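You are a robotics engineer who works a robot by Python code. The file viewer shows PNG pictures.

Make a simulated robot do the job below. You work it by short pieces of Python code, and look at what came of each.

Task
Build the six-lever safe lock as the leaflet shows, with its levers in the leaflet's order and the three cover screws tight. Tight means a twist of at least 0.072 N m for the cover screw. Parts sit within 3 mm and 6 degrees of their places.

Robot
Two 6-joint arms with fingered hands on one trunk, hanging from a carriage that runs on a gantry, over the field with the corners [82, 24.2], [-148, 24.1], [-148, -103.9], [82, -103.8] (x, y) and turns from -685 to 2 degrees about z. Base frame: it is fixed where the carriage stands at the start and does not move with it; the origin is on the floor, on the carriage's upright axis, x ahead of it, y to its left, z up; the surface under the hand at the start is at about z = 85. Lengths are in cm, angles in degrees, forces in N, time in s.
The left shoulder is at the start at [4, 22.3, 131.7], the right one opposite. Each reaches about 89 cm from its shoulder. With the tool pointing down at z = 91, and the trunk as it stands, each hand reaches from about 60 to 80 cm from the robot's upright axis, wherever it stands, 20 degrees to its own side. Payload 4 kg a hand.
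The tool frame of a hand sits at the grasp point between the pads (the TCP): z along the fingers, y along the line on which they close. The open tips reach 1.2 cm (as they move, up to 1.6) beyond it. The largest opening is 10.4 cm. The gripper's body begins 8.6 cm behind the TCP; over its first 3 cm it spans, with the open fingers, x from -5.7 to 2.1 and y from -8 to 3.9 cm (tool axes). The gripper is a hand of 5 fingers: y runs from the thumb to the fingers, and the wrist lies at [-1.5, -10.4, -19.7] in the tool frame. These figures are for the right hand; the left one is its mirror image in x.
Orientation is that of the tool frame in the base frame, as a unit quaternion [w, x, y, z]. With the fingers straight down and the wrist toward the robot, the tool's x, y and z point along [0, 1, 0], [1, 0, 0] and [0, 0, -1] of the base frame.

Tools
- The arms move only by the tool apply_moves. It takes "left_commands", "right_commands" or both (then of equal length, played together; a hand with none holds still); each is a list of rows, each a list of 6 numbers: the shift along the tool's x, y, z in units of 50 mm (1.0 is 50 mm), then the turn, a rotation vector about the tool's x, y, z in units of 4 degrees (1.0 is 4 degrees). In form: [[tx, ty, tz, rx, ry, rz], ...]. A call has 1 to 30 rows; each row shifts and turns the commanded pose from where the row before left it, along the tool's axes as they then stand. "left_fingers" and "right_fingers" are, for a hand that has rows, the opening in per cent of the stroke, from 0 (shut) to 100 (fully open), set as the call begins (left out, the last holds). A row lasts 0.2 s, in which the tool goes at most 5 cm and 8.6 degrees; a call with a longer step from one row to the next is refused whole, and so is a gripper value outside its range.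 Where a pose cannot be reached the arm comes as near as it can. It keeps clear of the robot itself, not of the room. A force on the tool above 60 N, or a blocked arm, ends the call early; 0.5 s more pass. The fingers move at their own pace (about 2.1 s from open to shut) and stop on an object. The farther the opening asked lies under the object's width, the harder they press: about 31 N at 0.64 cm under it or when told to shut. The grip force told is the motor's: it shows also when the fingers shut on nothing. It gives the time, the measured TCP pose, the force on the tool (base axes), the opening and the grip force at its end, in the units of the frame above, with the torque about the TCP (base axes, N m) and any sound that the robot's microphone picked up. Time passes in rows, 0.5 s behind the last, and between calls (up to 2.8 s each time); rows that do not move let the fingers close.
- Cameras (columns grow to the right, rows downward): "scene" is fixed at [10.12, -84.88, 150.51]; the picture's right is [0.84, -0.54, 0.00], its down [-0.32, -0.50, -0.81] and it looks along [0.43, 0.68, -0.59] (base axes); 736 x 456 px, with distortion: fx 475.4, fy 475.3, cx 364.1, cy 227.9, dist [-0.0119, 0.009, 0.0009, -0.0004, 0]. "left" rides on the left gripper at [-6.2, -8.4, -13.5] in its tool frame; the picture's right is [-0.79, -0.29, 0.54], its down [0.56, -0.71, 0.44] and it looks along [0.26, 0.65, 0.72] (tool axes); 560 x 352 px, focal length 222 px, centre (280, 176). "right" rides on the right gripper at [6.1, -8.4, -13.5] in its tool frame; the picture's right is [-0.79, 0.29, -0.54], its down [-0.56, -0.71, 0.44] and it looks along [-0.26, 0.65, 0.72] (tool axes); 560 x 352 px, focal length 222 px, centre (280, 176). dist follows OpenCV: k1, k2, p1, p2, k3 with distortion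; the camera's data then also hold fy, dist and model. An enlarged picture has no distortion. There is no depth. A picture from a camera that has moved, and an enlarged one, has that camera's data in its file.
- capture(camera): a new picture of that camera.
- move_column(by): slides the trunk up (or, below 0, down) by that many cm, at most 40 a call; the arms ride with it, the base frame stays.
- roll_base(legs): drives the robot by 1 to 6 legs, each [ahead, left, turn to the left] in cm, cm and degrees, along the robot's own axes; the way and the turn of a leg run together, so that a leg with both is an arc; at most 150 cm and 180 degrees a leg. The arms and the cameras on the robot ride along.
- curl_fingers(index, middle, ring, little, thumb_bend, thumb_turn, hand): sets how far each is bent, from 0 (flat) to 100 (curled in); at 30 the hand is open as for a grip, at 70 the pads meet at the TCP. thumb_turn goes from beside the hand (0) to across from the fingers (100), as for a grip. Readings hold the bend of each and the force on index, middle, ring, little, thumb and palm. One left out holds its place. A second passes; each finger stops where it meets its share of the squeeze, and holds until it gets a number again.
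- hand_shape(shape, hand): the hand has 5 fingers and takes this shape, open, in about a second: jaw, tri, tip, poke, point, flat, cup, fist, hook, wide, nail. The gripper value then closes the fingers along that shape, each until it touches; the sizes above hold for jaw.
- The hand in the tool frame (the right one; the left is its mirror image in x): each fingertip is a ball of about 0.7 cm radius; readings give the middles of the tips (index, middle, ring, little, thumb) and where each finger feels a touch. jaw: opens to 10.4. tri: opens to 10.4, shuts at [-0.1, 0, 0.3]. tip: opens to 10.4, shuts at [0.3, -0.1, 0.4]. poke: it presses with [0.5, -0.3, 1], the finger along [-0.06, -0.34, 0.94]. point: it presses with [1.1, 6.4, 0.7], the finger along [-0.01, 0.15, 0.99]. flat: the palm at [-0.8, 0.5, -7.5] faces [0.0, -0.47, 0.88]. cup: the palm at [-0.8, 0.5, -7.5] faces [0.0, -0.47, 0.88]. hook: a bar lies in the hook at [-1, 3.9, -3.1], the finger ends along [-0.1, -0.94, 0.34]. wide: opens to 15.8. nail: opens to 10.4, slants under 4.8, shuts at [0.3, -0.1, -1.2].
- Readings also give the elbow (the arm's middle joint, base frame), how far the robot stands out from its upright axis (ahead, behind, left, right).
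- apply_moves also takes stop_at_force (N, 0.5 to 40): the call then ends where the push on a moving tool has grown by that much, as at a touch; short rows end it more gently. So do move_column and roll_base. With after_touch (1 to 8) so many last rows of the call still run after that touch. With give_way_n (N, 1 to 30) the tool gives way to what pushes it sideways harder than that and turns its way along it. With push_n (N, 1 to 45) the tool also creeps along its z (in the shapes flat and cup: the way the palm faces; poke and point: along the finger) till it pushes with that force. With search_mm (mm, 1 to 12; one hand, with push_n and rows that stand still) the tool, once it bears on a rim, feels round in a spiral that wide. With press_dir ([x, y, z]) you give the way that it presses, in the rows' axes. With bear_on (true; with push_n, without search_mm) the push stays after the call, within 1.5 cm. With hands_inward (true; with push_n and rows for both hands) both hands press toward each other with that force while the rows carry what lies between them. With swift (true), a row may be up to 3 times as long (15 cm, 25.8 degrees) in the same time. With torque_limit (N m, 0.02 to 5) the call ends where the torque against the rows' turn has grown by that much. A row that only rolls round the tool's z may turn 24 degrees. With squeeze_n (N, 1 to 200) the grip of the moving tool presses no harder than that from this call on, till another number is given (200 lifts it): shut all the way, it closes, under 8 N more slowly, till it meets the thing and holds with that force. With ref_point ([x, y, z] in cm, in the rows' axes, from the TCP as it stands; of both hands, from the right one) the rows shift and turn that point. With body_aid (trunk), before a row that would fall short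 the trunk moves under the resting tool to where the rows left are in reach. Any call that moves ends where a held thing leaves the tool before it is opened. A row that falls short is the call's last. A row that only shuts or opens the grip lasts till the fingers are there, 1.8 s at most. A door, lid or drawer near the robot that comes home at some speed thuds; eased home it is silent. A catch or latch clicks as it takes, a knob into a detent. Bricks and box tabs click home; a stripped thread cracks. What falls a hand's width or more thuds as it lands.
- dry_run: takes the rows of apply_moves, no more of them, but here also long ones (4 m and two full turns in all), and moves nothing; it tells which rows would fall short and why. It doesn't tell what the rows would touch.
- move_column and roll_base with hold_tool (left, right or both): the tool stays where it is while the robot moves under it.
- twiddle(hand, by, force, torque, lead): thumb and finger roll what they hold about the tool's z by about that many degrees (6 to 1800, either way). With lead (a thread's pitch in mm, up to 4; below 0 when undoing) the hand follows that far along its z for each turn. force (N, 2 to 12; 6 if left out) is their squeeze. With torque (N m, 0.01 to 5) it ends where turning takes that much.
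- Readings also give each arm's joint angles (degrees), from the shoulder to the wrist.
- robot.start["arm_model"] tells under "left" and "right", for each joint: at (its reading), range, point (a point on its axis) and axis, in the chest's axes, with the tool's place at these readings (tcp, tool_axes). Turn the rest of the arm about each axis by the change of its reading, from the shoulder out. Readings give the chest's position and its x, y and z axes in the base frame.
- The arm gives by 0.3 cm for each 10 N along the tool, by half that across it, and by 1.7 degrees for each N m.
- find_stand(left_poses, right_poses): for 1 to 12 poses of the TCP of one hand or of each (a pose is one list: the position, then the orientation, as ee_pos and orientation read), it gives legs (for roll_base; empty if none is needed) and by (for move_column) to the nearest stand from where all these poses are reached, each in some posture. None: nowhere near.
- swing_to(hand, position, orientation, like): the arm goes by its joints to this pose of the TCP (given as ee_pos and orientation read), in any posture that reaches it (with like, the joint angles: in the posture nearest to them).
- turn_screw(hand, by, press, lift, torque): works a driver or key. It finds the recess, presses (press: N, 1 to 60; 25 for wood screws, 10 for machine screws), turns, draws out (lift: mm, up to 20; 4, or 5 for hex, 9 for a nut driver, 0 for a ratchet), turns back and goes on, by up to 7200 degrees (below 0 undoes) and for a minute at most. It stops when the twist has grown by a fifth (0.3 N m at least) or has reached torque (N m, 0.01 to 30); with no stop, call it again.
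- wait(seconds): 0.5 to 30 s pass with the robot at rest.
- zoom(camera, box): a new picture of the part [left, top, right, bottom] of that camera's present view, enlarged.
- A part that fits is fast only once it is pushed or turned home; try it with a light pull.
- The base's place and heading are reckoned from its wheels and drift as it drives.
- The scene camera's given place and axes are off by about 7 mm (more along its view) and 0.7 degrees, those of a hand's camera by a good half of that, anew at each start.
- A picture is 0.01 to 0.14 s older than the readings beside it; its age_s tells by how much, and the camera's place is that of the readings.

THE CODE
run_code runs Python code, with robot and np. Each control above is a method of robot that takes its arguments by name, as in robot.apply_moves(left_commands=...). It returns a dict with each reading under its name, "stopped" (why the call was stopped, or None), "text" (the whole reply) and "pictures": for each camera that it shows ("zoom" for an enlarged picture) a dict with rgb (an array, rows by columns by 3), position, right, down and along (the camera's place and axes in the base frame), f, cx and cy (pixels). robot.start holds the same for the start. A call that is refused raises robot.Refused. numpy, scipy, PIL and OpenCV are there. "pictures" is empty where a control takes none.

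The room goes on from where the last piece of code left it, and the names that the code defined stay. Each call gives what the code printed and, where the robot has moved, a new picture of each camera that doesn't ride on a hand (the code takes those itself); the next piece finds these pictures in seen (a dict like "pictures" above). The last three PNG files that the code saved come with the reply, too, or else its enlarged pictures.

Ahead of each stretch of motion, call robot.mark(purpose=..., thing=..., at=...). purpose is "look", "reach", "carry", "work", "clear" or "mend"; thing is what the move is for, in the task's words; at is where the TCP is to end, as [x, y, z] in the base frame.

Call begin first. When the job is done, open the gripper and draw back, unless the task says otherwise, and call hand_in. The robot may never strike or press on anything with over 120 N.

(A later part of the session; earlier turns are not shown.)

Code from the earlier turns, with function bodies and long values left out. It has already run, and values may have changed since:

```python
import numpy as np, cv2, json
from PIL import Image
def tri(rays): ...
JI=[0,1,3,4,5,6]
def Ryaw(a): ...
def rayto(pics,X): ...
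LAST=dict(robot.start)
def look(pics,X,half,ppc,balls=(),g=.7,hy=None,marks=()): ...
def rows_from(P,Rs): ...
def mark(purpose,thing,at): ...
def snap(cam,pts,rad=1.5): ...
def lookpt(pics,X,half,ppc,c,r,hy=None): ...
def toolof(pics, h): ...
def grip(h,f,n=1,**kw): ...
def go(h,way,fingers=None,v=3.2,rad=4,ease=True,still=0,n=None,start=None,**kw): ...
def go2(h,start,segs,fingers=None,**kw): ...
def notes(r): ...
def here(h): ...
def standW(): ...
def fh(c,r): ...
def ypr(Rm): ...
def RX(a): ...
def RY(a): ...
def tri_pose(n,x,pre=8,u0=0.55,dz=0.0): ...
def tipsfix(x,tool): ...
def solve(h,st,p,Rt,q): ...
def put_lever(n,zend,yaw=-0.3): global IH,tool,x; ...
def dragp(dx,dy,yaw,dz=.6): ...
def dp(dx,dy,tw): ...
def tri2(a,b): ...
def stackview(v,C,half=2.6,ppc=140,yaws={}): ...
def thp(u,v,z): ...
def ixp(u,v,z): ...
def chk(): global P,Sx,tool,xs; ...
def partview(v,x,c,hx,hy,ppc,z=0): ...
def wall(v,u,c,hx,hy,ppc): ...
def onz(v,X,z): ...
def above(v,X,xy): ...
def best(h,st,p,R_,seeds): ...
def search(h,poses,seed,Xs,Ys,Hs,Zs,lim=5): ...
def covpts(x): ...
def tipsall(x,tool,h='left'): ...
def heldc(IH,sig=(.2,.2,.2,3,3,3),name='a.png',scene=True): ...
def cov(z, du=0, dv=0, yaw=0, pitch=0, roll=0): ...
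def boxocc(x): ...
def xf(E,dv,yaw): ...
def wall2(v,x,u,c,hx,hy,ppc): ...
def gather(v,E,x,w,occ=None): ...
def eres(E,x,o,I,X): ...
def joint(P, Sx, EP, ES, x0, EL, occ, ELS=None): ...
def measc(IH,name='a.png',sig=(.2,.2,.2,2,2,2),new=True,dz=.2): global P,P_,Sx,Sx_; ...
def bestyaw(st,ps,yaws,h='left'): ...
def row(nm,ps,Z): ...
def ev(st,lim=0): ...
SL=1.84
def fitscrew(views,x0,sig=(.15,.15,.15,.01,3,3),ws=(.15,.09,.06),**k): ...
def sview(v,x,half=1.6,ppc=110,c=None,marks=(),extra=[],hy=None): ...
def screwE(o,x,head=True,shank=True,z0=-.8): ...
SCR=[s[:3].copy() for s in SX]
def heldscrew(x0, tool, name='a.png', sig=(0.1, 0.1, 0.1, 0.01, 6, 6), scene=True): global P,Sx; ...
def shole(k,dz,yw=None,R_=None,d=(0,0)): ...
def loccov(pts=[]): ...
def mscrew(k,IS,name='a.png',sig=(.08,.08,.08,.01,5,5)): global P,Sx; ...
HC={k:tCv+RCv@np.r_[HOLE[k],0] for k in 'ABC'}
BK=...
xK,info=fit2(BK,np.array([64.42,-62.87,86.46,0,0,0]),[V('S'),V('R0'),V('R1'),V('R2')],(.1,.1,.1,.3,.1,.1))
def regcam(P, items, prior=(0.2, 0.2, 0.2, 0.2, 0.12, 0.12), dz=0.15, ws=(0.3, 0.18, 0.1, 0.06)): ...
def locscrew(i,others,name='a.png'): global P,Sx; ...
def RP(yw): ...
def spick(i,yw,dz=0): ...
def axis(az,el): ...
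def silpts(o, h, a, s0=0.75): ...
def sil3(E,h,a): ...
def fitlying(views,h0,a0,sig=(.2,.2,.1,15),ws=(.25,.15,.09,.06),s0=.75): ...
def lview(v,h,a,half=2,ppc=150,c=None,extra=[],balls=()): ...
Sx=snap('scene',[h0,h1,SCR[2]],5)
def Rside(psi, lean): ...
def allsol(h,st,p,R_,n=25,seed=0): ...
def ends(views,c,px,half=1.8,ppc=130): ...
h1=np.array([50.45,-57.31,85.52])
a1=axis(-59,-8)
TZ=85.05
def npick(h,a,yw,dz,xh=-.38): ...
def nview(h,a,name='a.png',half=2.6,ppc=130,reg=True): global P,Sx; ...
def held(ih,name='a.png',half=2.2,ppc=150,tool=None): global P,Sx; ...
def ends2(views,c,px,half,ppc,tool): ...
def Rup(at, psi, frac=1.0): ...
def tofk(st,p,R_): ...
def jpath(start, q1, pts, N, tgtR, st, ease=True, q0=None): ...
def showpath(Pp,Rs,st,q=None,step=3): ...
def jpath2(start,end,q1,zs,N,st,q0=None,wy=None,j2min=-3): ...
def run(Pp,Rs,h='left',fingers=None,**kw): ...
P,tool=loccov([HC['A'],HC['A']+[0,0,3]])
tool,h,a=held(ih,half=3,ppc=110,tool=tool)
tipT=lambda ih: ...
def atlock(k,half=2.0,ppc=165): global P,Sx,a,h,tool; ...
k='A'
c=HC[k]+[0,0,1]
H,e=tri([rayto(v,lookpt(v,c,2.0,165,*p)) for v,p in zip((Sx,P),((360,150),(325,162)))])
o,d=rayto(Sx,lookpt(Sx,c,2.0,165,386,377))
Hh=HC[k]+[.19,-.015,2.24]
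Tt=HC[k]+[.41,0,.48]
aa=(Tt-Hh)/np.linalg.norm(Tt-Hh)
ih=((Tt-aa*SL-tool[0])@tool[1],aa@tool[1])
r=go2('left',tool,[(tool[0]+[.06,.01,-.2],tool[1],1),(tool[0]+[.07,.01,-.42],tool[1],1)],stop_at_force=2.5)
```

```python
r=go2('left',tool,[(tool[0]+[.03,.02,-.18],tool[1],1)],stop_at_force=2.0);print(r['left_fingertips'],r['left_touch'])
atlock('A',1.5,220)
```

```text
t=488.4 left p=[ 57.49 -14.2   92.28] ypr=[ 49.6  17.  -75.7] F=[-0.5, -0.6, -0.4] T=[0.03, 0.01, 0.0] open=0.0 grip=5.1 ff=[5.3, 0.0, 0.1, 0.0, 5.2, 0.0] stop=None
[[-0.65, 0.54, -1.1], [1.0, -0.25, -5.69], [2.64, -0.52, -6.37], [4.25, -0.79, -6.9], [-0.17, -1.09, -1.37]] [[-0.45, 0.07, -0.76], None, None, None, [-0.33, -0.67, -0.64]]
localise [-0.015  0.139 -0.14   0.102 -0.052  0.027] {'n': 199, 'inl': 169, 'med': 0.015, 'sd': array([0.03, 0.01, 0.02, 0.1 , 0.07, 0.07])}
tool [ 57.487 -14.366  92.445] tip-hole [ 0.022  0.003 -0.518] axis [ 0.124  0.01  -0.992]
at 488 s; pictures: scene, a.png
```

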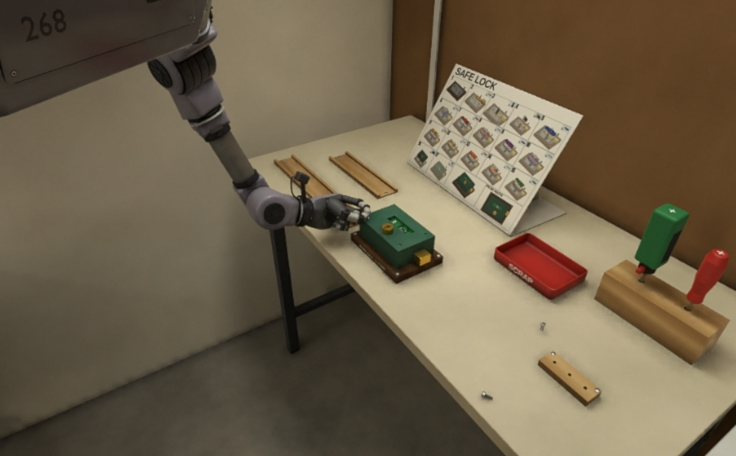

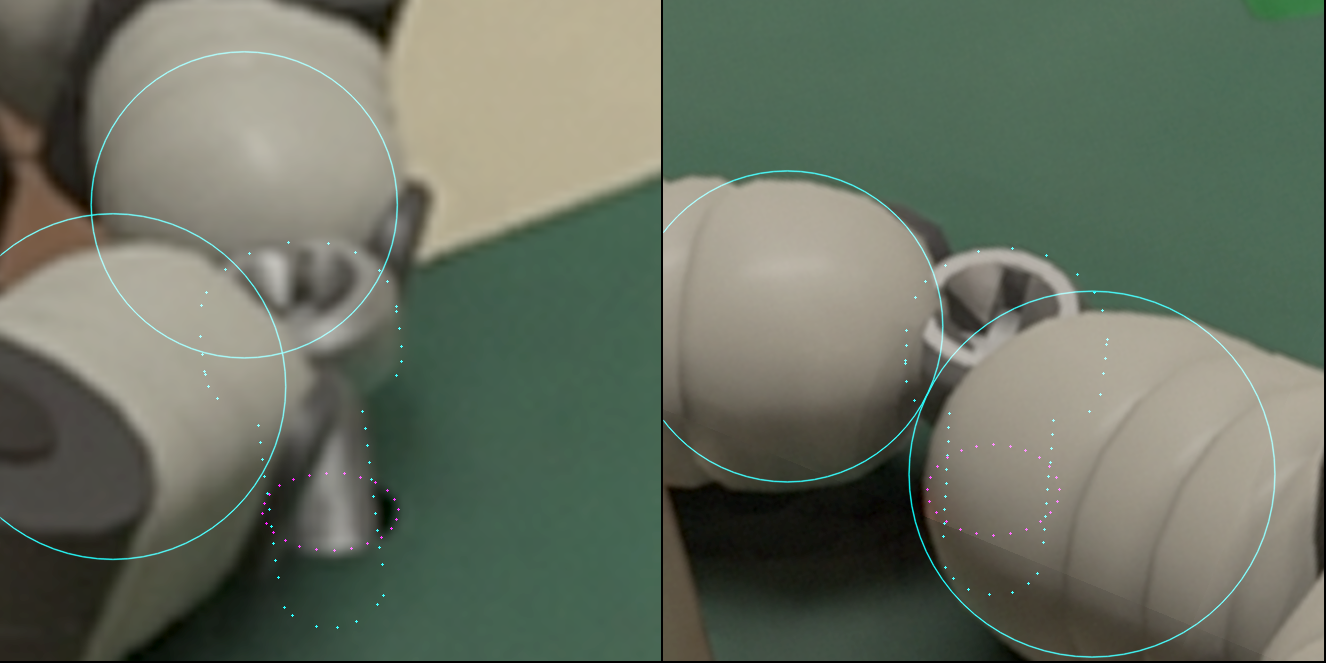

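```python
mark('clear','cover screw',tool[0]+[-2,2,4])
r=grip('left',20,3)
atlock('A',1.8,180)
```

```text
t=490.4 left p=[ 57.44 -14.16  92.27] ypr=[ 49.6  17.  -75.7] F=[-1.4, 1.0, -0.2] T=[0.02, -0.01, -0.02] open=2.12 grip=0.2 ff=[0.0, 0.9, 0.0, 0.0, 0.0, 0.1] stop=None
tips [[-0.74, 1.68, -1.17], [0.9, -0.35, -4.66], [2.61, -0.72, -5.62], [4.23, -0.99, -6.21], [-0.12, -1.93, -1.25]]
localise [-0.001  0.121 -0.134  0.092 -0.03   0.052] {'n': 203, 'inl': 168, 'med': 0.014, 'sd': array([0.03, 0.01, 0.02, 0.1 , 0.07, 0.07])}
tool [ 57.437 -14.306  92.439] tip-hole [-0.03   0.064 -0.523] axis [ 0.123  0.01  -0.992]
at 490 s; pictures: scene, a.png
```

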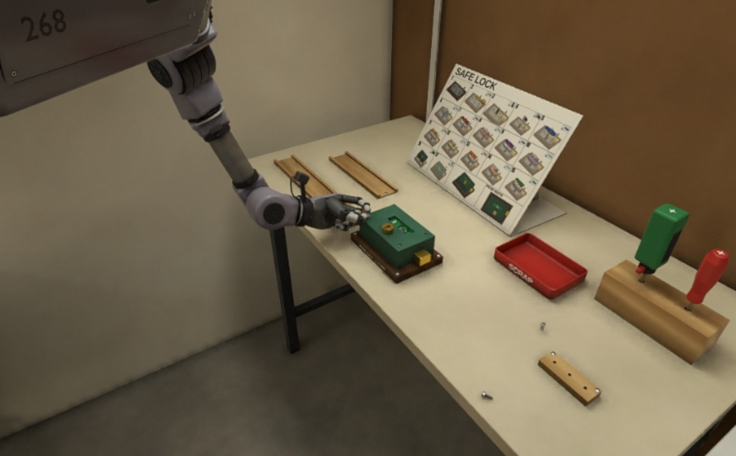

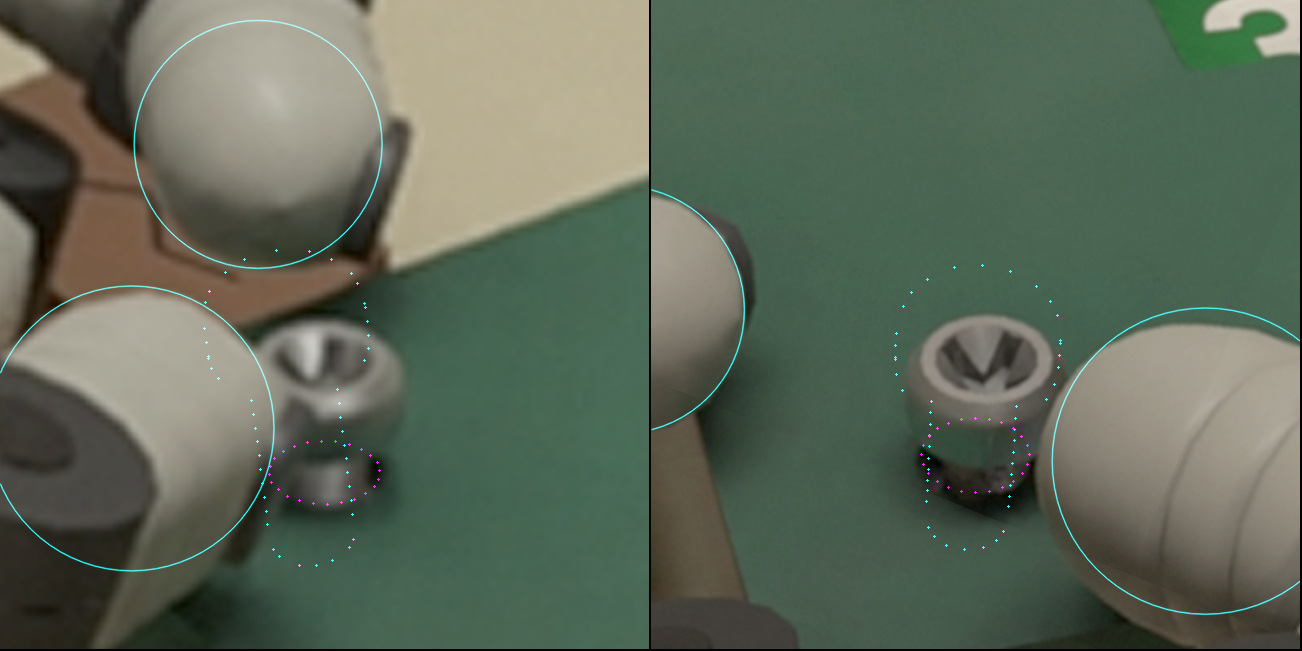

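```python
c=HC['A']+[0,0,1];H,e=tri([rayto(v,lookpt(v,c,1.8,180,*p)) for v,p in zip((Sx,P),((322,358),(335,360)))]);print('head',H-HC['A'],e)
st=standW();print(st)
def npick2(h,a,yw,dz):
    R_=Ryaw(yw)@RX(-.5);c=h+a*.31;return np.r_[c[:2],TZ+dz]-R_@np.array([-.42,-.2,-.55]),R_
pL,RL=npick2(h1,a1,-136,1.1);print(pL,allsol('left',st,pL,RL,14)[:3])
for psi in(10,20,30,40):
    R_=Rup(ih[1],psi,.9);p=HC['B']+[0,0,.3]-R_@tipT(ih);print(psi,allsol('left',st,p,R_,14)[:3],[ (s_,round(solve('left',np.array(s_),p,R_,np.array([-16,-4,53,-86,-87,-133.]))[1])) for s_ in([6,-34,-58,152],[4,-36,-62,148])])
print(np.array(LAST['left_joint angles'])[JI])
```

```text
head [-0.054 -0.043  0.795] [0.02060752132582052, 0.02060752132583032]
[ 10.911 -31.987 -55.121 152.02 ]
[ 50.753 -58.018  85.602] [(21, [17, 10, 41, -127, 65, 69]), (12, [15, 2, 61, 40, -74, -92])]
10 [(14, [-19, 4, 92, 124, 95, 26]), (5, [-17, -5, 70, -65, -86, -135])] [([6, -34, -58, 152], 13), ([4, -36, -62, 148], 19)]
20 [(12, [-13, 5, 88, 128, 103, 31]), (5, [-12, -5, 66, -58, -94, -132])] [([6, -34, -58, 152], 13), ([4, -36, -62, 148], 16)]
30 [(6, [-6, -4, 62, -51, -101, -128]), (5, [-8, 7, 82, 135, 110, 36]), (5, [-8, 7, 82, 135, 110, 36])] [([6, -34, -58, 152], 14), ([4, -36, -62, 148], 9)]
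40 [(8, [-1, -2, 58, -43, -107, -123])] [([6, -34, -58, 152], 10), ([4, -36, -62, 148], 2)]
[ -45.4   18.5   64.3 -109.7  -49.8  -96.8]
at 490 s; pictures: none, as the robot has not moved
```

```python
q1,m=solve('left',st,pL,RL,np.array([15,2,61,40,-74,-92.]))
s=tool;s1=(s[0]+[-1.0,1.0,2.2],s[1]);q0=solve('left',st,s1[0],s1[1],np.array(LAST['left_joint angles'])[JI])[0]
Pp,Rs=jpath2(s1,(pL,RL),q1,[(.15,99),(.35,101),(.6,99),(.85,92)],28,st,q0=q0)
b=np.interp(np.arange(29),[0,4,8,14,20,28],[0,.6,1,.7,0,0]);Pp=Pp+b[:,None]*[-2.8,0,0]
Pp=np.r_[[s[0],s[0]+[-.45,.45,.7]],Pp];Rs=[s[1],s[1]]+Rs
showpath(Pp,Rs,st,step=2);print(robot.dry_run(left_commands=rows_from(Pp,Rs))['text'][:200])
```

```text
max step 4.243584141476325 7.243166907607848
0 [ 57.4 -14.3  92.4] [ -46.   19.   65. -109.  -50.  -97.] 20 low [56.  -9.3 86.5] wrist [37. -8. 99.] cam [ 45. -11. 104.]
2 [ 56.4 -13.3  94.6] [ -51.   19.   71. -107.  -50.  -99.] 15 low [55.  -8.3 88.7] wrist [ 36.  -7. 101.] cam [ 44. -10. 106.]
4 [ 57.4 -13.4  96.3] [ -51.   18.   75.  -99.  -52. -101.] 15 low [55.4 -9.1 89.9] wrist [ 36. -10. 102.] cam [ 45. -11. 107.]
6 [ 59.1 -13.4  98.5] [ -50.   15.   82.  -86.  -56. -105.] 16 low [ 56.4 -10.5  91.6] wrist [ 37. -14. 104.] cam [ 46. -12. 109.]
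8 [ 60.2 -13.2  99.7] [ -47.   13.   87.  -74.  -60. -107.] 19 low [ 57.  -12.   92.6] wrist [ 39. -17. 106.] cam [ 47. -13. 110.]
10 [ 60.5 -13.5 100.6] [ -45.   11.   94.  -64.  -66. -109.] 21 low [ 57.  -13.9  93.5] wrist [ 41. -20. 108.] cam [ 47. -14. 112.]
12 [ 60.8 -14.3 101. ] [ -41.   10.   99.  -53.  -72. -110.] 20 low [ 57.3 -16.4  94.2] wrist [ 43. -24. 110.] cam [ 49. -16. 113.]
14 [ 60.6 -16.  100.7] [ -37.    9.  104.  -42.  -79. -110.] 19 low [ 57.2 -19.6  94.6] wrist [ 45. -27. 112.] cam [ 49. -18. 113.]
16 [ 59.9 -18.6 100.1] [ -31.    8.  107.  -33.  -87. -108.] 18 low [ 56.8 -23.6  94.8] wrist [ 47. -30. 114.] cam [ 50. -20. 114.]
18 [ 59.3 -22.4  99.2] [ -25.    7.  109.  -22.  -94. -105.] 17 low [ 56.6 -28.5  95.1] wrist [ 50. -33. 116.] cam [ 51. -23. 114.]
20 [ 58.5 -27.2  98. ] [-19.   7. 109. -11. -99. -99.] 16 low [ 56.3 -34.2  95.1] wrist [ 52. -36. 117.] cam [ 52. -27. 114.]
22 [ 57.6 -33.   95.9] [-12.   6. 105.   0. -99. -93.] 16 low [ 56.  -40.6  94.4] wrist [ 55. -39. 117.] cam [ 53. -31. 112.]
24 [ 55.9 -39.7  93.4] [ -5.   5.  99.  11. -96. -87.] 15 low [ 55.  -47.5  93.3] wrist [ 57. -43. 116.] cam [ 53. -35. 110.]
26 [ 54.  -46.9  90.7] [  1.   4.  89.  22. -90. -85.] 14 low [ 53.8 -54.7  91.9] wrist [ 58. -46. 113.] cam [ 53. -40. 106.]
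28 [ 52.  -54.4  87.4] [  9.   2.  73.  34. -80. -88.] 12 low [ 52.4 -61.9  89.9] wrist [ 59. -50. 108.] cam [ 53. -45. 102.]
30 [ 50.8 -58.   85.6] [ 15.   2.  61.  40. -74. -92.] 12 low [ 54.  -51.5  88.5] wrist [ 59. -52. 105.] cam [ 53. -48.  99.]
every row is in reach
left fingertips at the last pose, as now bent (base frame): [[49.1, -58.6, 86.5], [51.8, -58.4, 90.0], [53.1, -59.3, 90.9], [54.5, -60.3, 91.5], [52.1, -56.6, 86.6]]
at 490 s; pictures: scene
```

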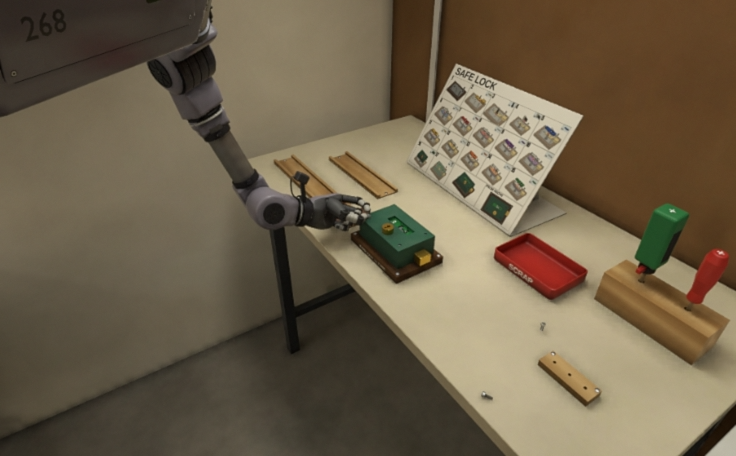

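```python
Pp,Rs=jpath2(s1,(pL,RL),q1,[(.15,99.5),(.35,102),(.6,100),(.85,93)],28,st,q0=q0)
b=np.interp(np.arange(29),[0,2,4,7,12,17,22,28],[0,.25,.62,.95,1,.65,.2,0]);Pp=Pp+b[:,None]*[-6,0,0]
Pp=np.r_[[s[0],s[0]+[-.45,.45,.7]],Pp];Rs=[s[1],s[1]]+Rs
showpath(Pp,Rs,st,step=2)
mark('reach','cover screw',pL-[0,0,1.1])
r=run(Pp,Rs,fingers=19)
tool=nview(h1,a1,reg=False)
S2=snap('scene',[HC['A']],3);Image.fromarray(look(S2,HC['A'],2,120)).save('b.png')
```

```text
max step 4.313162318450742 7.24760880391034
0 [ 57.4 -14.3  92.4] [ -46.   19.   65. -109.  -50.  -97.] 20 low [56.  -9.3 86.5] wrist [37. -8. 99.] cam [ 45. -11. 104.]
2 [ 56.4 -13.3  94.6] [ -51.   19.   71. -107.  -50.  -99.] 15 low [55.  -8.3 88.7] wrist [ 36.  -7. 101.] cam [ 44. -10. 106.]
4 [ 56.7 -13.4  96.4] [ -51.   17.   76.  -99.  -53. -101.] 15 low [54.7 -9.2 90.1] wrist [ 35. -10. 102.] cam [ 44. -11. 107.]
6 [ 56.9 -13.4  98.9] [ -51.   13.   83.  -89.  -57. -104.] 15 low [ 54.2 -10.6  92. ] wrist [ 35. -14. 104.] cam [ 44. -12. 110.]
8 [ 57.3 -13.3 100.4] [ -50.   10.   90.  -78.  -61. -107.] 16 low [ 54.1 -12.1  93.2] wrist [ 36. -17. 106.] cam [ 44. -13. 111.]
10 [ 57.3 -13.6 101.5] [ -48.    7.   97.  -68.  -66. -109.] 17 low [ 53.8 -14.   94.4] wrist [ 37. -21. 109.] cam [ 44. -14. 113.]
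12 [ 57.2 -14.4 102. ] [ -45.    5.  103.  -58.  -72. -111.] 15 low [ 53.7 -16.5  95.2] wrist [ 39. -24. 111.] cam [ 45. -16. 114.]
14 [ 56.6 -16.1 101.7] [ -40.    2.  107.  -48.  -78. -111.] 12 low [ 53.2 -19.7  95.6] wrist [ 41. -27. 113.] cam [ 45. -18. 114.]
16 [ 56.5 -18.7 101.1] [ -35.    2.  111.  -38.  -86. -110.] 12 low [ 53.4 -23.7  95.8] wrist [ 44. -30. 115.] cam [ 47. -20. 115.]
18 [ 56.1 -22.4 100.2] [ -28.    2.  113.  -28.  -94. -107.] 12 low [ 53.4 -28.6  96.1] wrist [ 47. -33. 117.] cam [ 48. -23. 115.]
20 [ 55.7 -27.3  99. ] [ -21.    2.  112.  -16. -100. -101.] 12 low [ 53.5 -34.3  96.1] wrist [ 49. -36. 118.] cam [ 49. -27. 115.]
22 [ 55.2 -33.1  97. ] [ -14.    3.  109.   -3. -101.  -94.] 13 low [ 53.6 -40.7  95.5] wrist [ 52. -39. 118.] cam [ 50. -31. 113.]
24 [ 54.6 -39.7  94.5] [ -7.   3. 102.  10. -98. -87.] 13 low [ 53.7 -47.6  94.4] wrist [ 55. -43. 117.] cam [ 52. -35. 111.]
26 [ 53.2 -46.9  91.6] [  0.   3.  91.  21. -91. -84.] 13 low [ 53.  -54.8  92.8] wrist [ 57. -46. 114.] cam [ 52. -40. 107.]
28 [ 51.6 -54.4  87.7] [  9.   2.  74.  33. -80. -87.] 12 low [ 52.  -61.9  90.2] wrist [ 59. -50. 108.] cam [ 53. -45. 102.]
30 [ 50.8 -58.   85.6] [ 15.   2.  61.  40. -74. -92.] 12 low [ 54.  -51.5  88.5] wrist [ 59. -52. 105.] cam [ 53. -48.  99.]
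t=496.9 left p=[ 50.89 -57.99  85.39] ypr=[-136.2   -0.2   -0.1] F=[-0.2, -0.2, 0.5] T=[0.03, -0.01, 0.01] open=2.01 grip=0.0 ff=[0.0, 0.0, 0.0, 0.0, 0.0, 0.0] stop=None
tool [ 50.819 -57.876  85.21 ] [-136.035   -0.187   -0.254] head centre in tool [-0.404 -0.066 -0.271] axis [0.966 0.222 0.136]
at 497 s; pictures: scene, a.png, b.png
```

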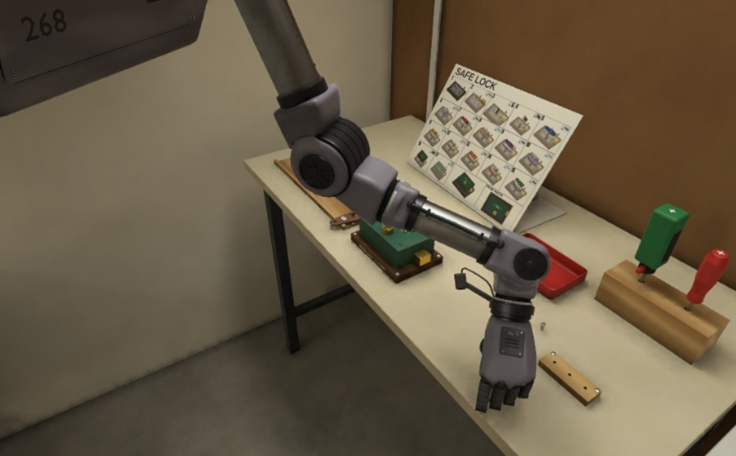

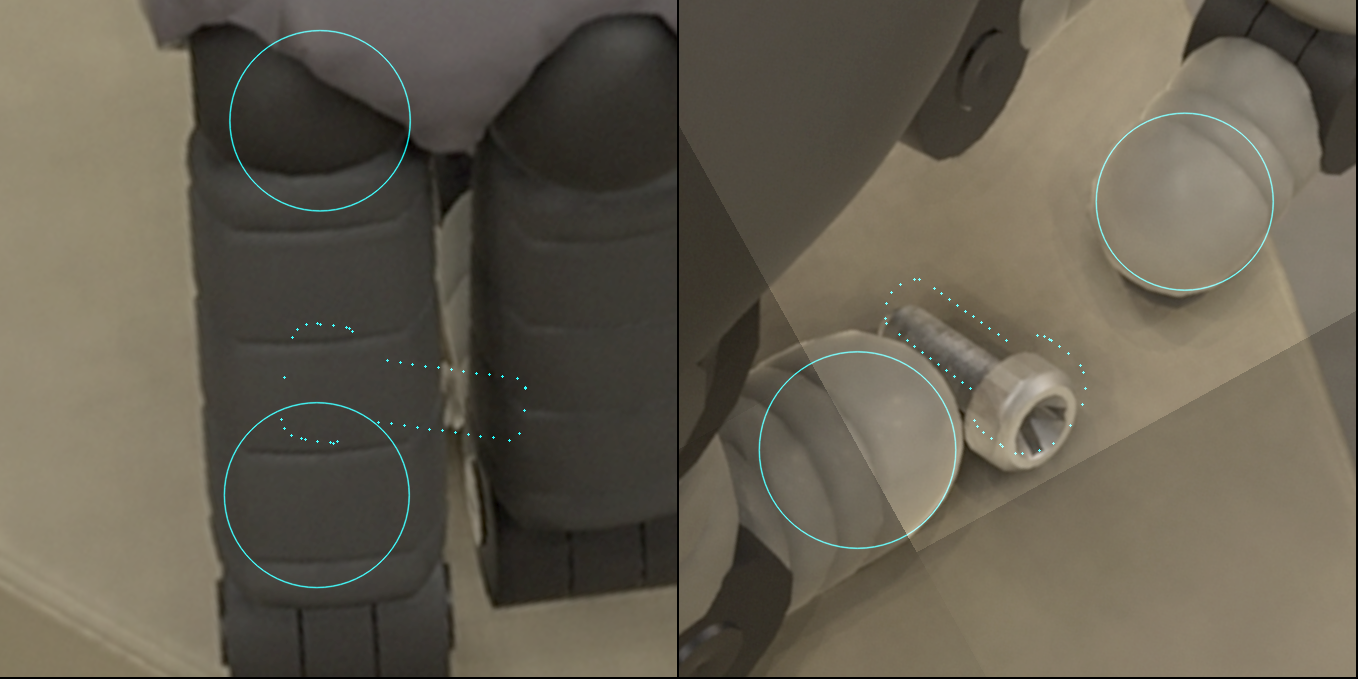

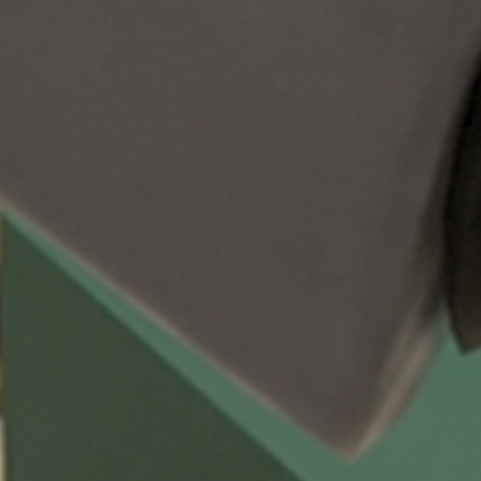

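```python
def ontool(P,tool,c,px,zt,half=2.6,ppc=130):
    o,d=rayto(P,lookpt(P,c,half,ppc,*px));o=(o-tool[0])@tool[1];d=d@tool[1];return o+d*(zt-o[2])/d[2]
c=h1+a1*.4+[0,0,.6]
for zt in(-.2,-.06,.05):print(ontool(P,tool,c,(366,425),zt),ontool(P,tool,c,(226,327),zt+.23))
try:
    P2=regcam(P,[(None,np.r_[SCR[2],0,0,0]),(BK,xK)],dz=.25);t2=toolof(P2,'left');print(t2[0],(h1-t2[0])@t2[1])
except Exception as e:print(e)
```

```text
[-0.656 -0.197 -0.2  ] [0.963 0.121 0.03 ]
[-0.598 -0.11  -0.06 ] [1.037 0.21  0.17 ]
[-0.552 -0.042  0.05 ] [1.096 0.279 0.28 ]
cam [-0.09 -0.03  0.22 -0.03  0.01  0.  ] sd [0.1  0.16 0.11 0.18 0.12 0.12] [(17, 17)]
[ 50.721 -57.903  85.434] [-0.616 -0.215 -0.084]
at 497 s; pictures: none, as the robot has not moved
```

```python
s=(np.array([50.75,-57.9,85.45]),tool[1]);ht=s[0]+s[1]@np.array([-.61,-.14,-.07]);hc=ht+a1*.33
R_=Ryaw(-134)@RX(-.5);p=np.r_[hc[:2],TZ+.3]-R_@np.array([-.42,-.12,-.55]);print(p-s[0])
r=go2('left',s,[(p,R_,2)])
if not r['stopped']:
    r=grip('left',19,4,push_n=3,squeeze_n=5);print(notes(r),r.get('left_touch'))
tool=nview(h1,a1,reg=False)
```

```text
[ 0.061 -0.125 -0.649]
t=497.7 left p=[ 51.01 -58.1   84.65] ypr=[-134.3   -0.6    0.4] F=[-0.1, -0.3, 0.0] T=[0.01, -0.01, -0.02] open=2.01 grip=0.1 ff=[0.0, 0.1, 0.0, 0.0, 0.0, 0.1] stop=None
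t=498.8 left p=[ 50.9  -58.09  84.53] ypr=[-134.3   -0.4    0.4] F=[0.4, 0.2, 2.5] T=[0.03, 0.02, 0.04] open=2.02 grip=0.1 ff=[1.3, 0.0, 0.0, 0.0, 1.4, 0.1] stop=None
tips [[-0.72, 1.65, -1.17], [0.9, -0.35, -4.66], [2.59, -0.65, -5.5], [4.23, -0.99, -6.21], [-0.06, -1.79, -1.36]]
[] [[-0.9, 1.39, -0.56], None, None, None, [-0.43, -1.3, -0.64]]
tool [ 50.94  -58.102  84.363] [-134.113   -0.57     0.273] head centre in tool [-0.639 -0.148 -1.124] axis [0.956 0.253 0.146]
at 499 s; pictures: scene, a.png
```

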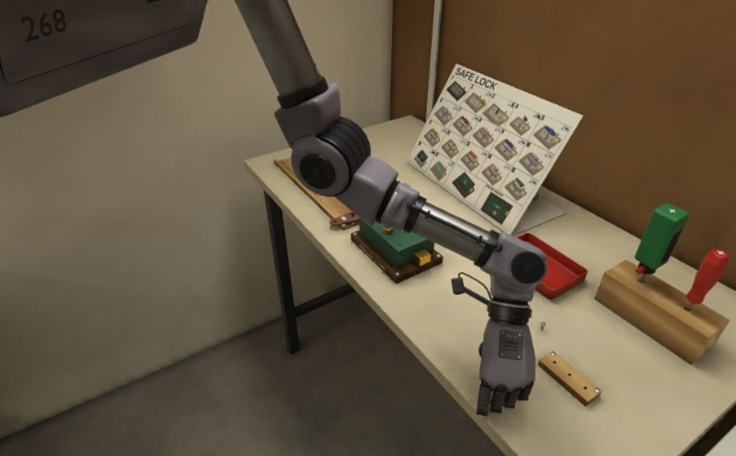

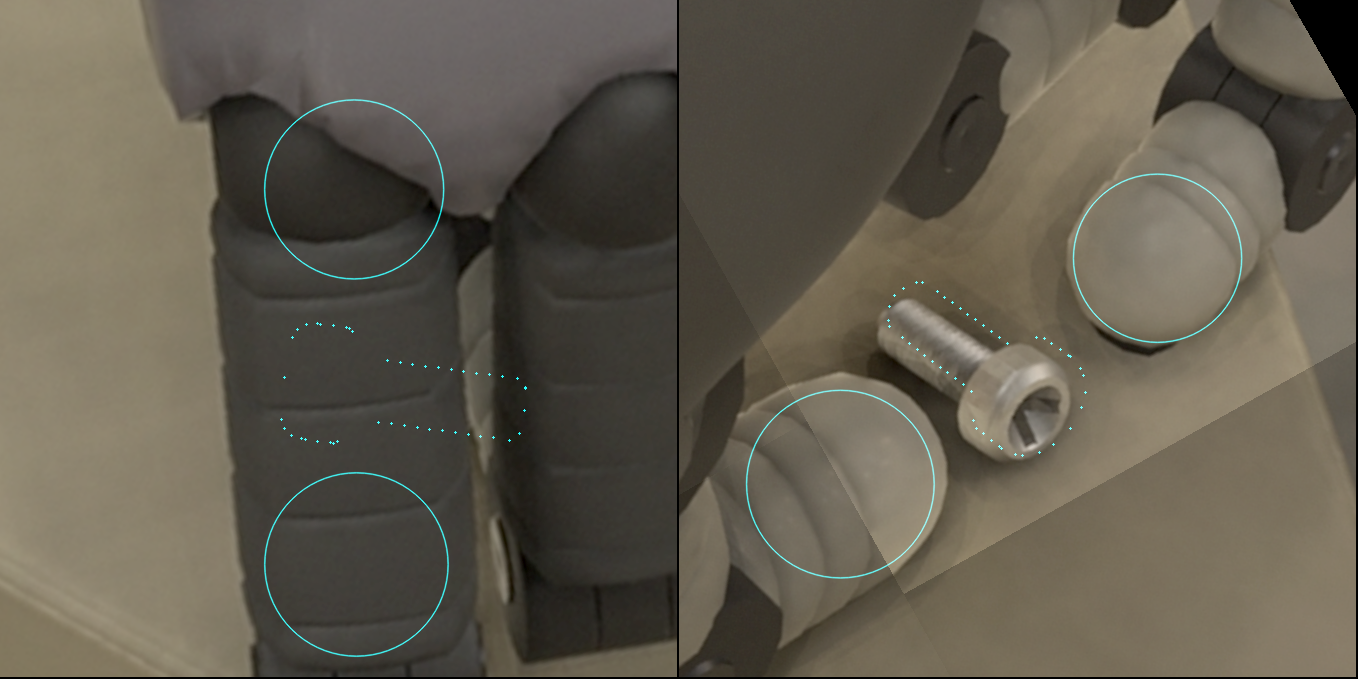

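```python
print(ontool(P,tool,c,(359,417),-1.04),ontool(P,tool,c,(226,322),-.81))
```

```text
[-0.788 -0.222 -1.04 ] [ 0.792  0.142 -0.81 ]
at 499 s; pictures: none, as the robot has not moved
```

```python
mark('work','cover screw',[50.9,-58.09,84.5])
r=grip('left',0,5,push_n=3,squeeze_n=5);print(notes(r),r.get('left_touch'))
if r['left_opening']>.2 and not r['stopped']:
    mark('carry','cover screw',[50.9,-58.09,87.3])
    s=here('left');r=go2('left',s,[(s[0]+[0,0,.4],s[1],1),(s[0]+[0,0,2.8],s[1],3)]);print(r['left_fingertips'],r.get('left_touch'))
ihA=ih
ih=(np.array([-.71,-.47,-.97]),np.array([.907,.34,.245])/np.linalg.norm([.907,.34,.245]))
tool,h,a=held(ih,half=1.6,ppc=210)
```

```text
t=500.3 left p=[ 50.89 -58.14  84.48] ypr=[-134.3   -0.4    0.4] F=[-1.0, -0.7, 0.5] T=[-0.02, 0.02, 0.01] open=0.29 grip=4.7 ff=[1.6, 0.0, 0.0, 0.0, 1.2, 0.1] stop=None
tips [[-0.62, 0.36, -1.28], [1.08, -0.44, -5.1], [2.56, -0.73, -6.0], [4.19, -0.95, -6.56], [-0.1, -1.1, -1.5]]
[] [[-0.57, 0.08, -0.9], None, None, None, [-0.28, -0.42, -0.93]]
t=501.5 left p=[ 50.83 -58.03  87.26] ypr=[-134.3   -0.5    0.6] F=[-0.9, -0.6, 0.8] T=[0.0, 0.01, 0.05] open=0.11 grip=5.6 ff=[2.8, 0.1, 0.1, 0.0, 3.0, 0.0] stop=None
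[[-0.62, 0.36, -1.28], [0.92, -0.25, -5.69], [2.74, -0.51, -6.38], [4.22, -0.77, -6.98], [-0.12, -0.87, -1.41]] [[-0.26, -0.06, -0.74], None, None, None, [-0.33, -0.41, -0.89]]
at 502 s; pictures: scene, a.png
```

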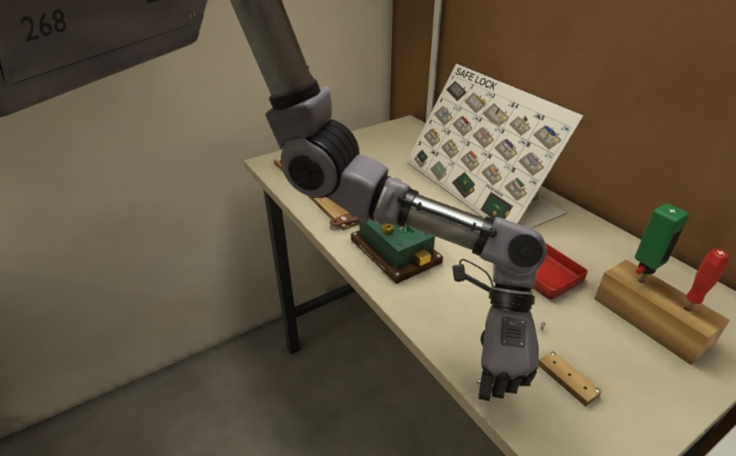

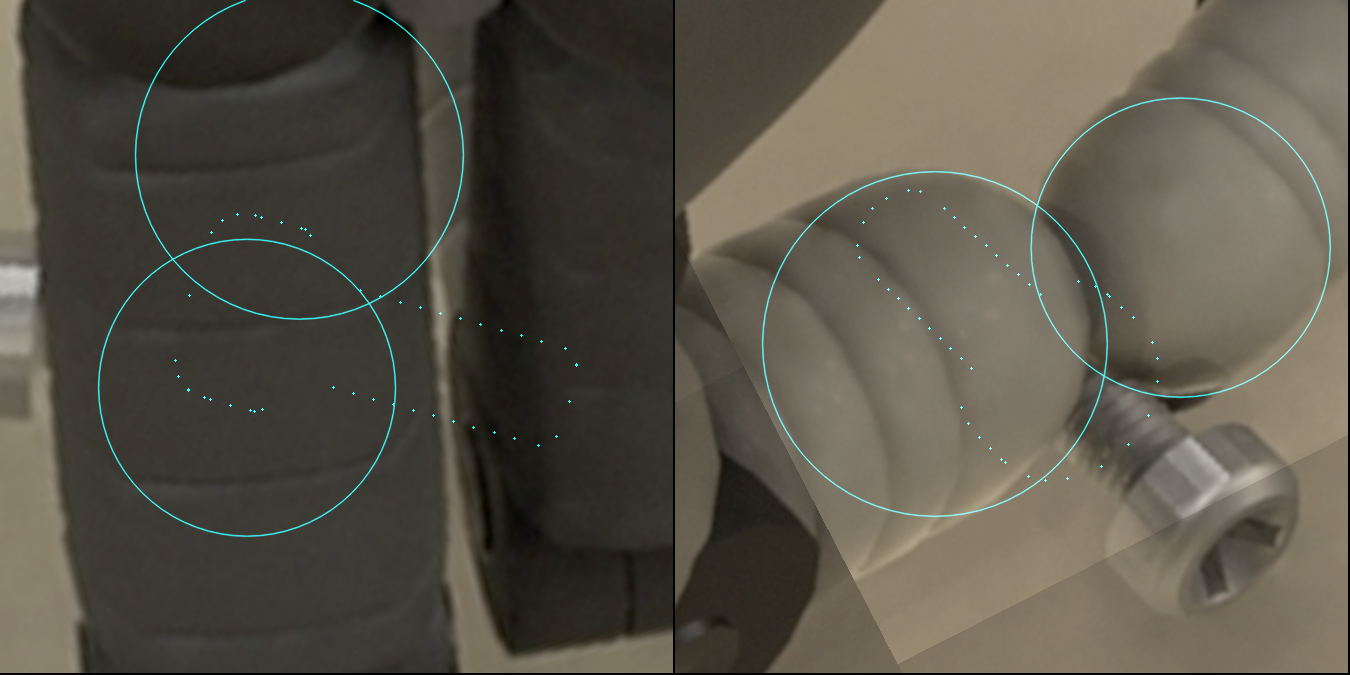

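```python
cc=h+a*.7
print(ontool(P,tool,cc,(562,552),-.95,1.6,210))
for xy,yw in(((58,-56),-85),((57.5,-55),-90),((58,-57),-80)):print(xy,yw,solve('left',st,np.r_[xy,84.5],Ryaw(yw),np.array([6,0,72,21,-43,-34.])))
R_=Ryaw(-82)@RX(-.5);p=np.array([58.3,-57,84.75])
mark('mend','cover screw',p)
s=here('left');r=go('left',[(p+[0,0,1.6],R_,-82),(p+[0,0,.1],R_,-82)],start=s,v=2.2,rad=1.5)
print(r['left_fingertips'],r.get('left_touch'))
ih=(np.array([-1.95,-.55,-.95]),np.array([.97,.24,.05]));tool,h,a=held(ih,half=2.4,ppc=140)
```

```text
[-1.704 -0.716 -0.95 ]
(58, -56) -85 (array([  5.508,   4.178,  68.784,  30.797, -44.779, -45.503]), np.float64(14.178413712587709))
(57.5, -55) -90 (array([  4.587,   5.453,  70.252,  34.808, -47.697, -51.446]), np.float64(15.453322774670212))
(58, -57) -80 (array([  5.97 ,   2.39 ,  67.728,  25.569, -41.935, -38.725]), np.float64(12.390345815252426))
t=504.2 left p=[ 58.41 -57.02  84.91] ypr=[-82.1  -0.3  -0. ] F=[-0.3, 0.1, 0.1] T=[0.03, 0.02, 0.04] open=0.11 grip=4.8 ff=[2.9, 0.0, 0.0, 0.0, 3.1, 0.0] stop=None

[[-0.6, 0.43, -1.21], [0.92, -0.25, -5.69], [2.74, -0.51, -6.38], [4.22, -0.77, -6.98], [-0.12, -0.87, -1.41]] [[-0.29, -0.09, -0.8], None, None, None, [-0.36, -0.42, -0.79]]
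at 504 s; pictures: scene, a.png
```

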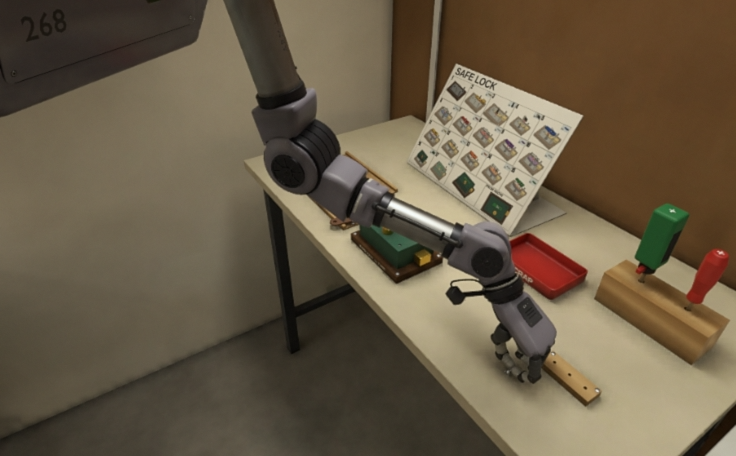

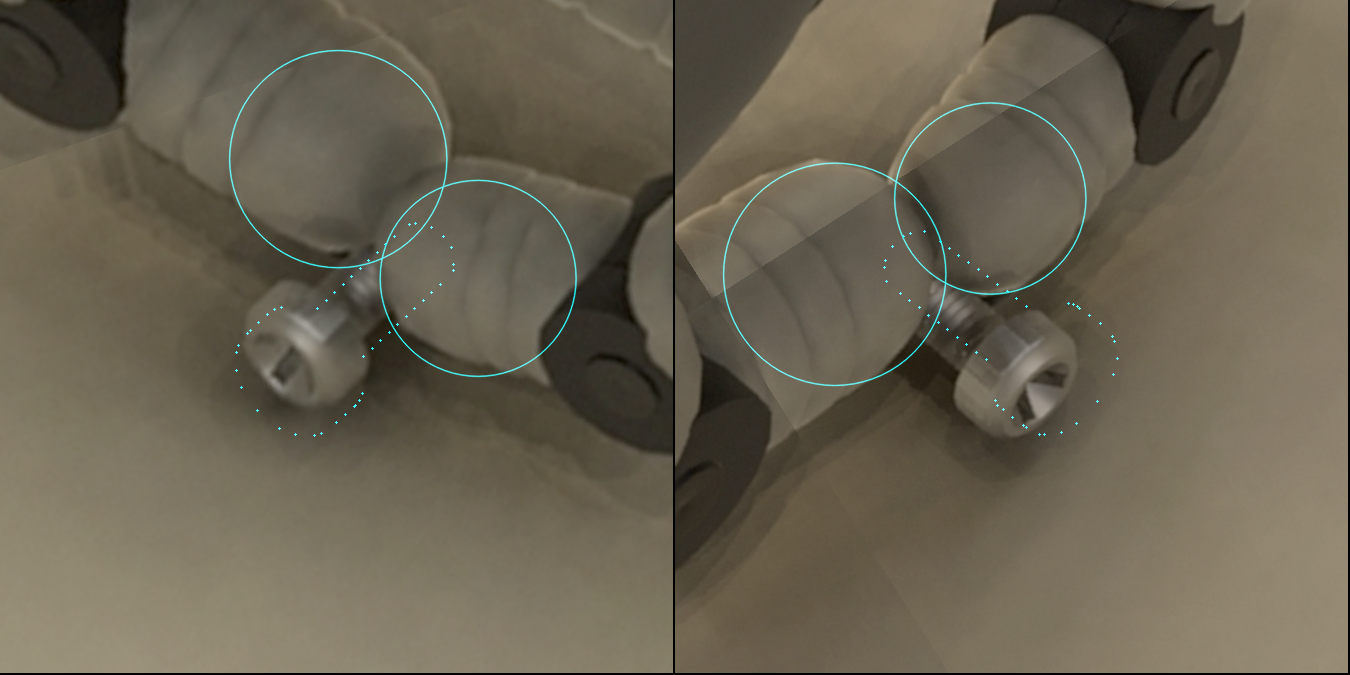

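```python
s=here('left');r=go2('left',s,[(s[0]+[0,0,-.33],s[1],1)],stop_at_force=2)
r=grip('left',19,2)
h1=tool[0]+tool[1]@np.array([-1.72,-.65,0]);h1[2]=85.52;a1=axis(-82+90-14,-8)
tool=nview(h1,a1)
```

```text
t=504.9 left p=[ 58.23 -57.02  84.44] ypr=[-82.1  -0.3  -0. ] F=[-1.1, -0.8, 0.1] T=[0.01, 0.02, 0.02] open=0.12 grip=4.9 ff=[4.2, 0.0, 0.0, 0.0, 3.8, 0.0] stop=None
t=506.4 left p=[ 58.22 -57.02  84.43] ypr=[-82.1  -0.3  -0. ] F=[0.1, 0.0, 0.1] T=[-0.03, 0.01, 0.03] open=2.02 grip=0.1 ff=[0.0, 0.0, 0.0, 0.0, 0.4, 0.0] stop=None
tips [[-0.72, 1.62, -1.23], [1.0, -0.39, -4.72], [2.53, -0.74, -5.64], [4.16, -1.0, -6.2], [0.01, -1.93, -1.34]]
cam [-0.05 -0.09  0.06 -0.01  0.01 -0.02] sd [0.09 0.06 0.07 0.14 0.11 0.1 ] [(45, 38), (14, 12)]
tool [ 58.378 -57.022  84.522] [-81.994  -0.596  -0.07 ] head centre in tool [-1.603 -0.601 -0.965] axis [0.961 0.238 0.14 ]
at 506 s; pictures: scene, a.png
```

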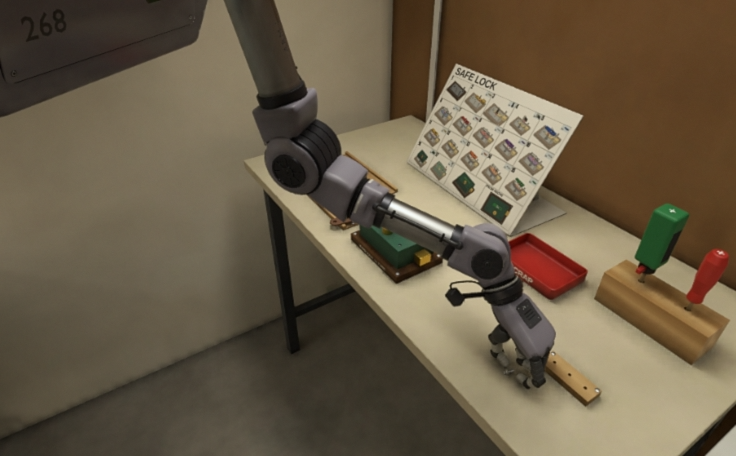

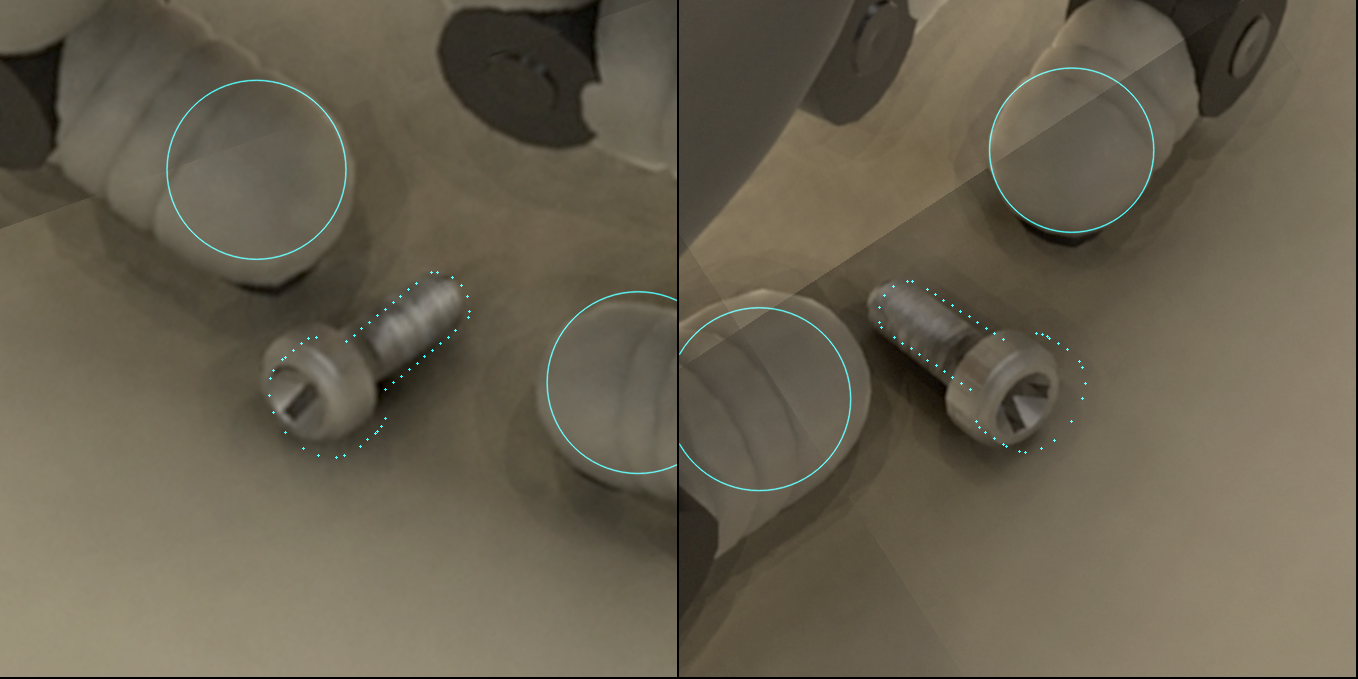

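```python
c=h1+a1*.4+[0,0,.6];e=[ontool(P,tool,c,(347,402),-1.0),ontool(P,tool,c,(214,305),-.77)];d=e[1]-e[0];ang=np.degrees(np.arctan2(d[1],d[0]));print(e,ang)
print(lookpt(Sx,c,2.6,130,297,399), onz)
ht=tool[0]+tool[1]@e[0];a1=tool[1]@d/np.linalg.norm(d);h1=ht
yw=ypr(tool[1])[0]+(14-ang);R_=Ryaw(yw)@RX(-.5);p=np.r_[ht[:2],0]-R_@np.array([-.63,-.17,0]);p[2]=tool[0][2]+.2;print(yw,p-tool[0])
mark('reach','cover screw',p-[0,0,.2])
r=go2('left',tool,[(tool[0]*.7+p*.3+[0,0,.2],tool[1],1),(p,R_,2)])
r=grip('left',19,4,push_n=3,squeeze_n=5);print(notes(r),r.get('left_touch'))
tool=nview(h1,a1)
```

```text
[array([-1.646, -0.713, -1.   ]), array([-0.106, -0.275, -0.77 ])] 15.887242634286855
[ 56.363 -56.577  85.762] <function onz at 0x7f550440c720>
-83.88098780759783 [-1.085  0.385  0.2  ]
t=507.4 left p=[ 57.29 -56.56  84.7 ] ypr=[-83.7  -0.3  -0. ] F=[-0.1, 0.0, -0.6] T=[0.0, 0.0, -0.02] open=2.04 grip=0.2 ff=[0.1, 0.0, 0.0, 0.0, 0.0, 0.1] stop=None
t=508.4 left p=[ 57.28 -56.62  84.35] ypr=[-83.7  -0.3  -0. ] F=[-0.7, 1.7, 4.9] T=[0.01, 0.05, -0.01] open=2.13 grip=0.1 ff=[1.5, 0.0, 0.0, 0.0, 3.1, 0.0] stop=None
tips [[-0.72, 1.62, -1.23], [1.0, -0.39, -4.72], [2.57, -0.61, -5.58], [4.16, -1.0, -6.2], [-0.09, -1.9, -1.44]]
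[] [[-0.86, 1.44, -0.66], None, None, None, [-0.49, -1.4, -0.58]]
cam [-0.26  0.    0.33 -0.02 -0.01 -0.03] sd [0.05 0.06 0.05 0.14 0.11 0.09] [(45, 41), (13, 12)]
tool [ 57.05  -56.649  84.614] [-83.571  -0.447  -0.128] head centre in tool [-0.129 -0.085 -0.864] axis [0.959 0.245 0.14 ]
at 508 s; pictures: scene, a.png
```

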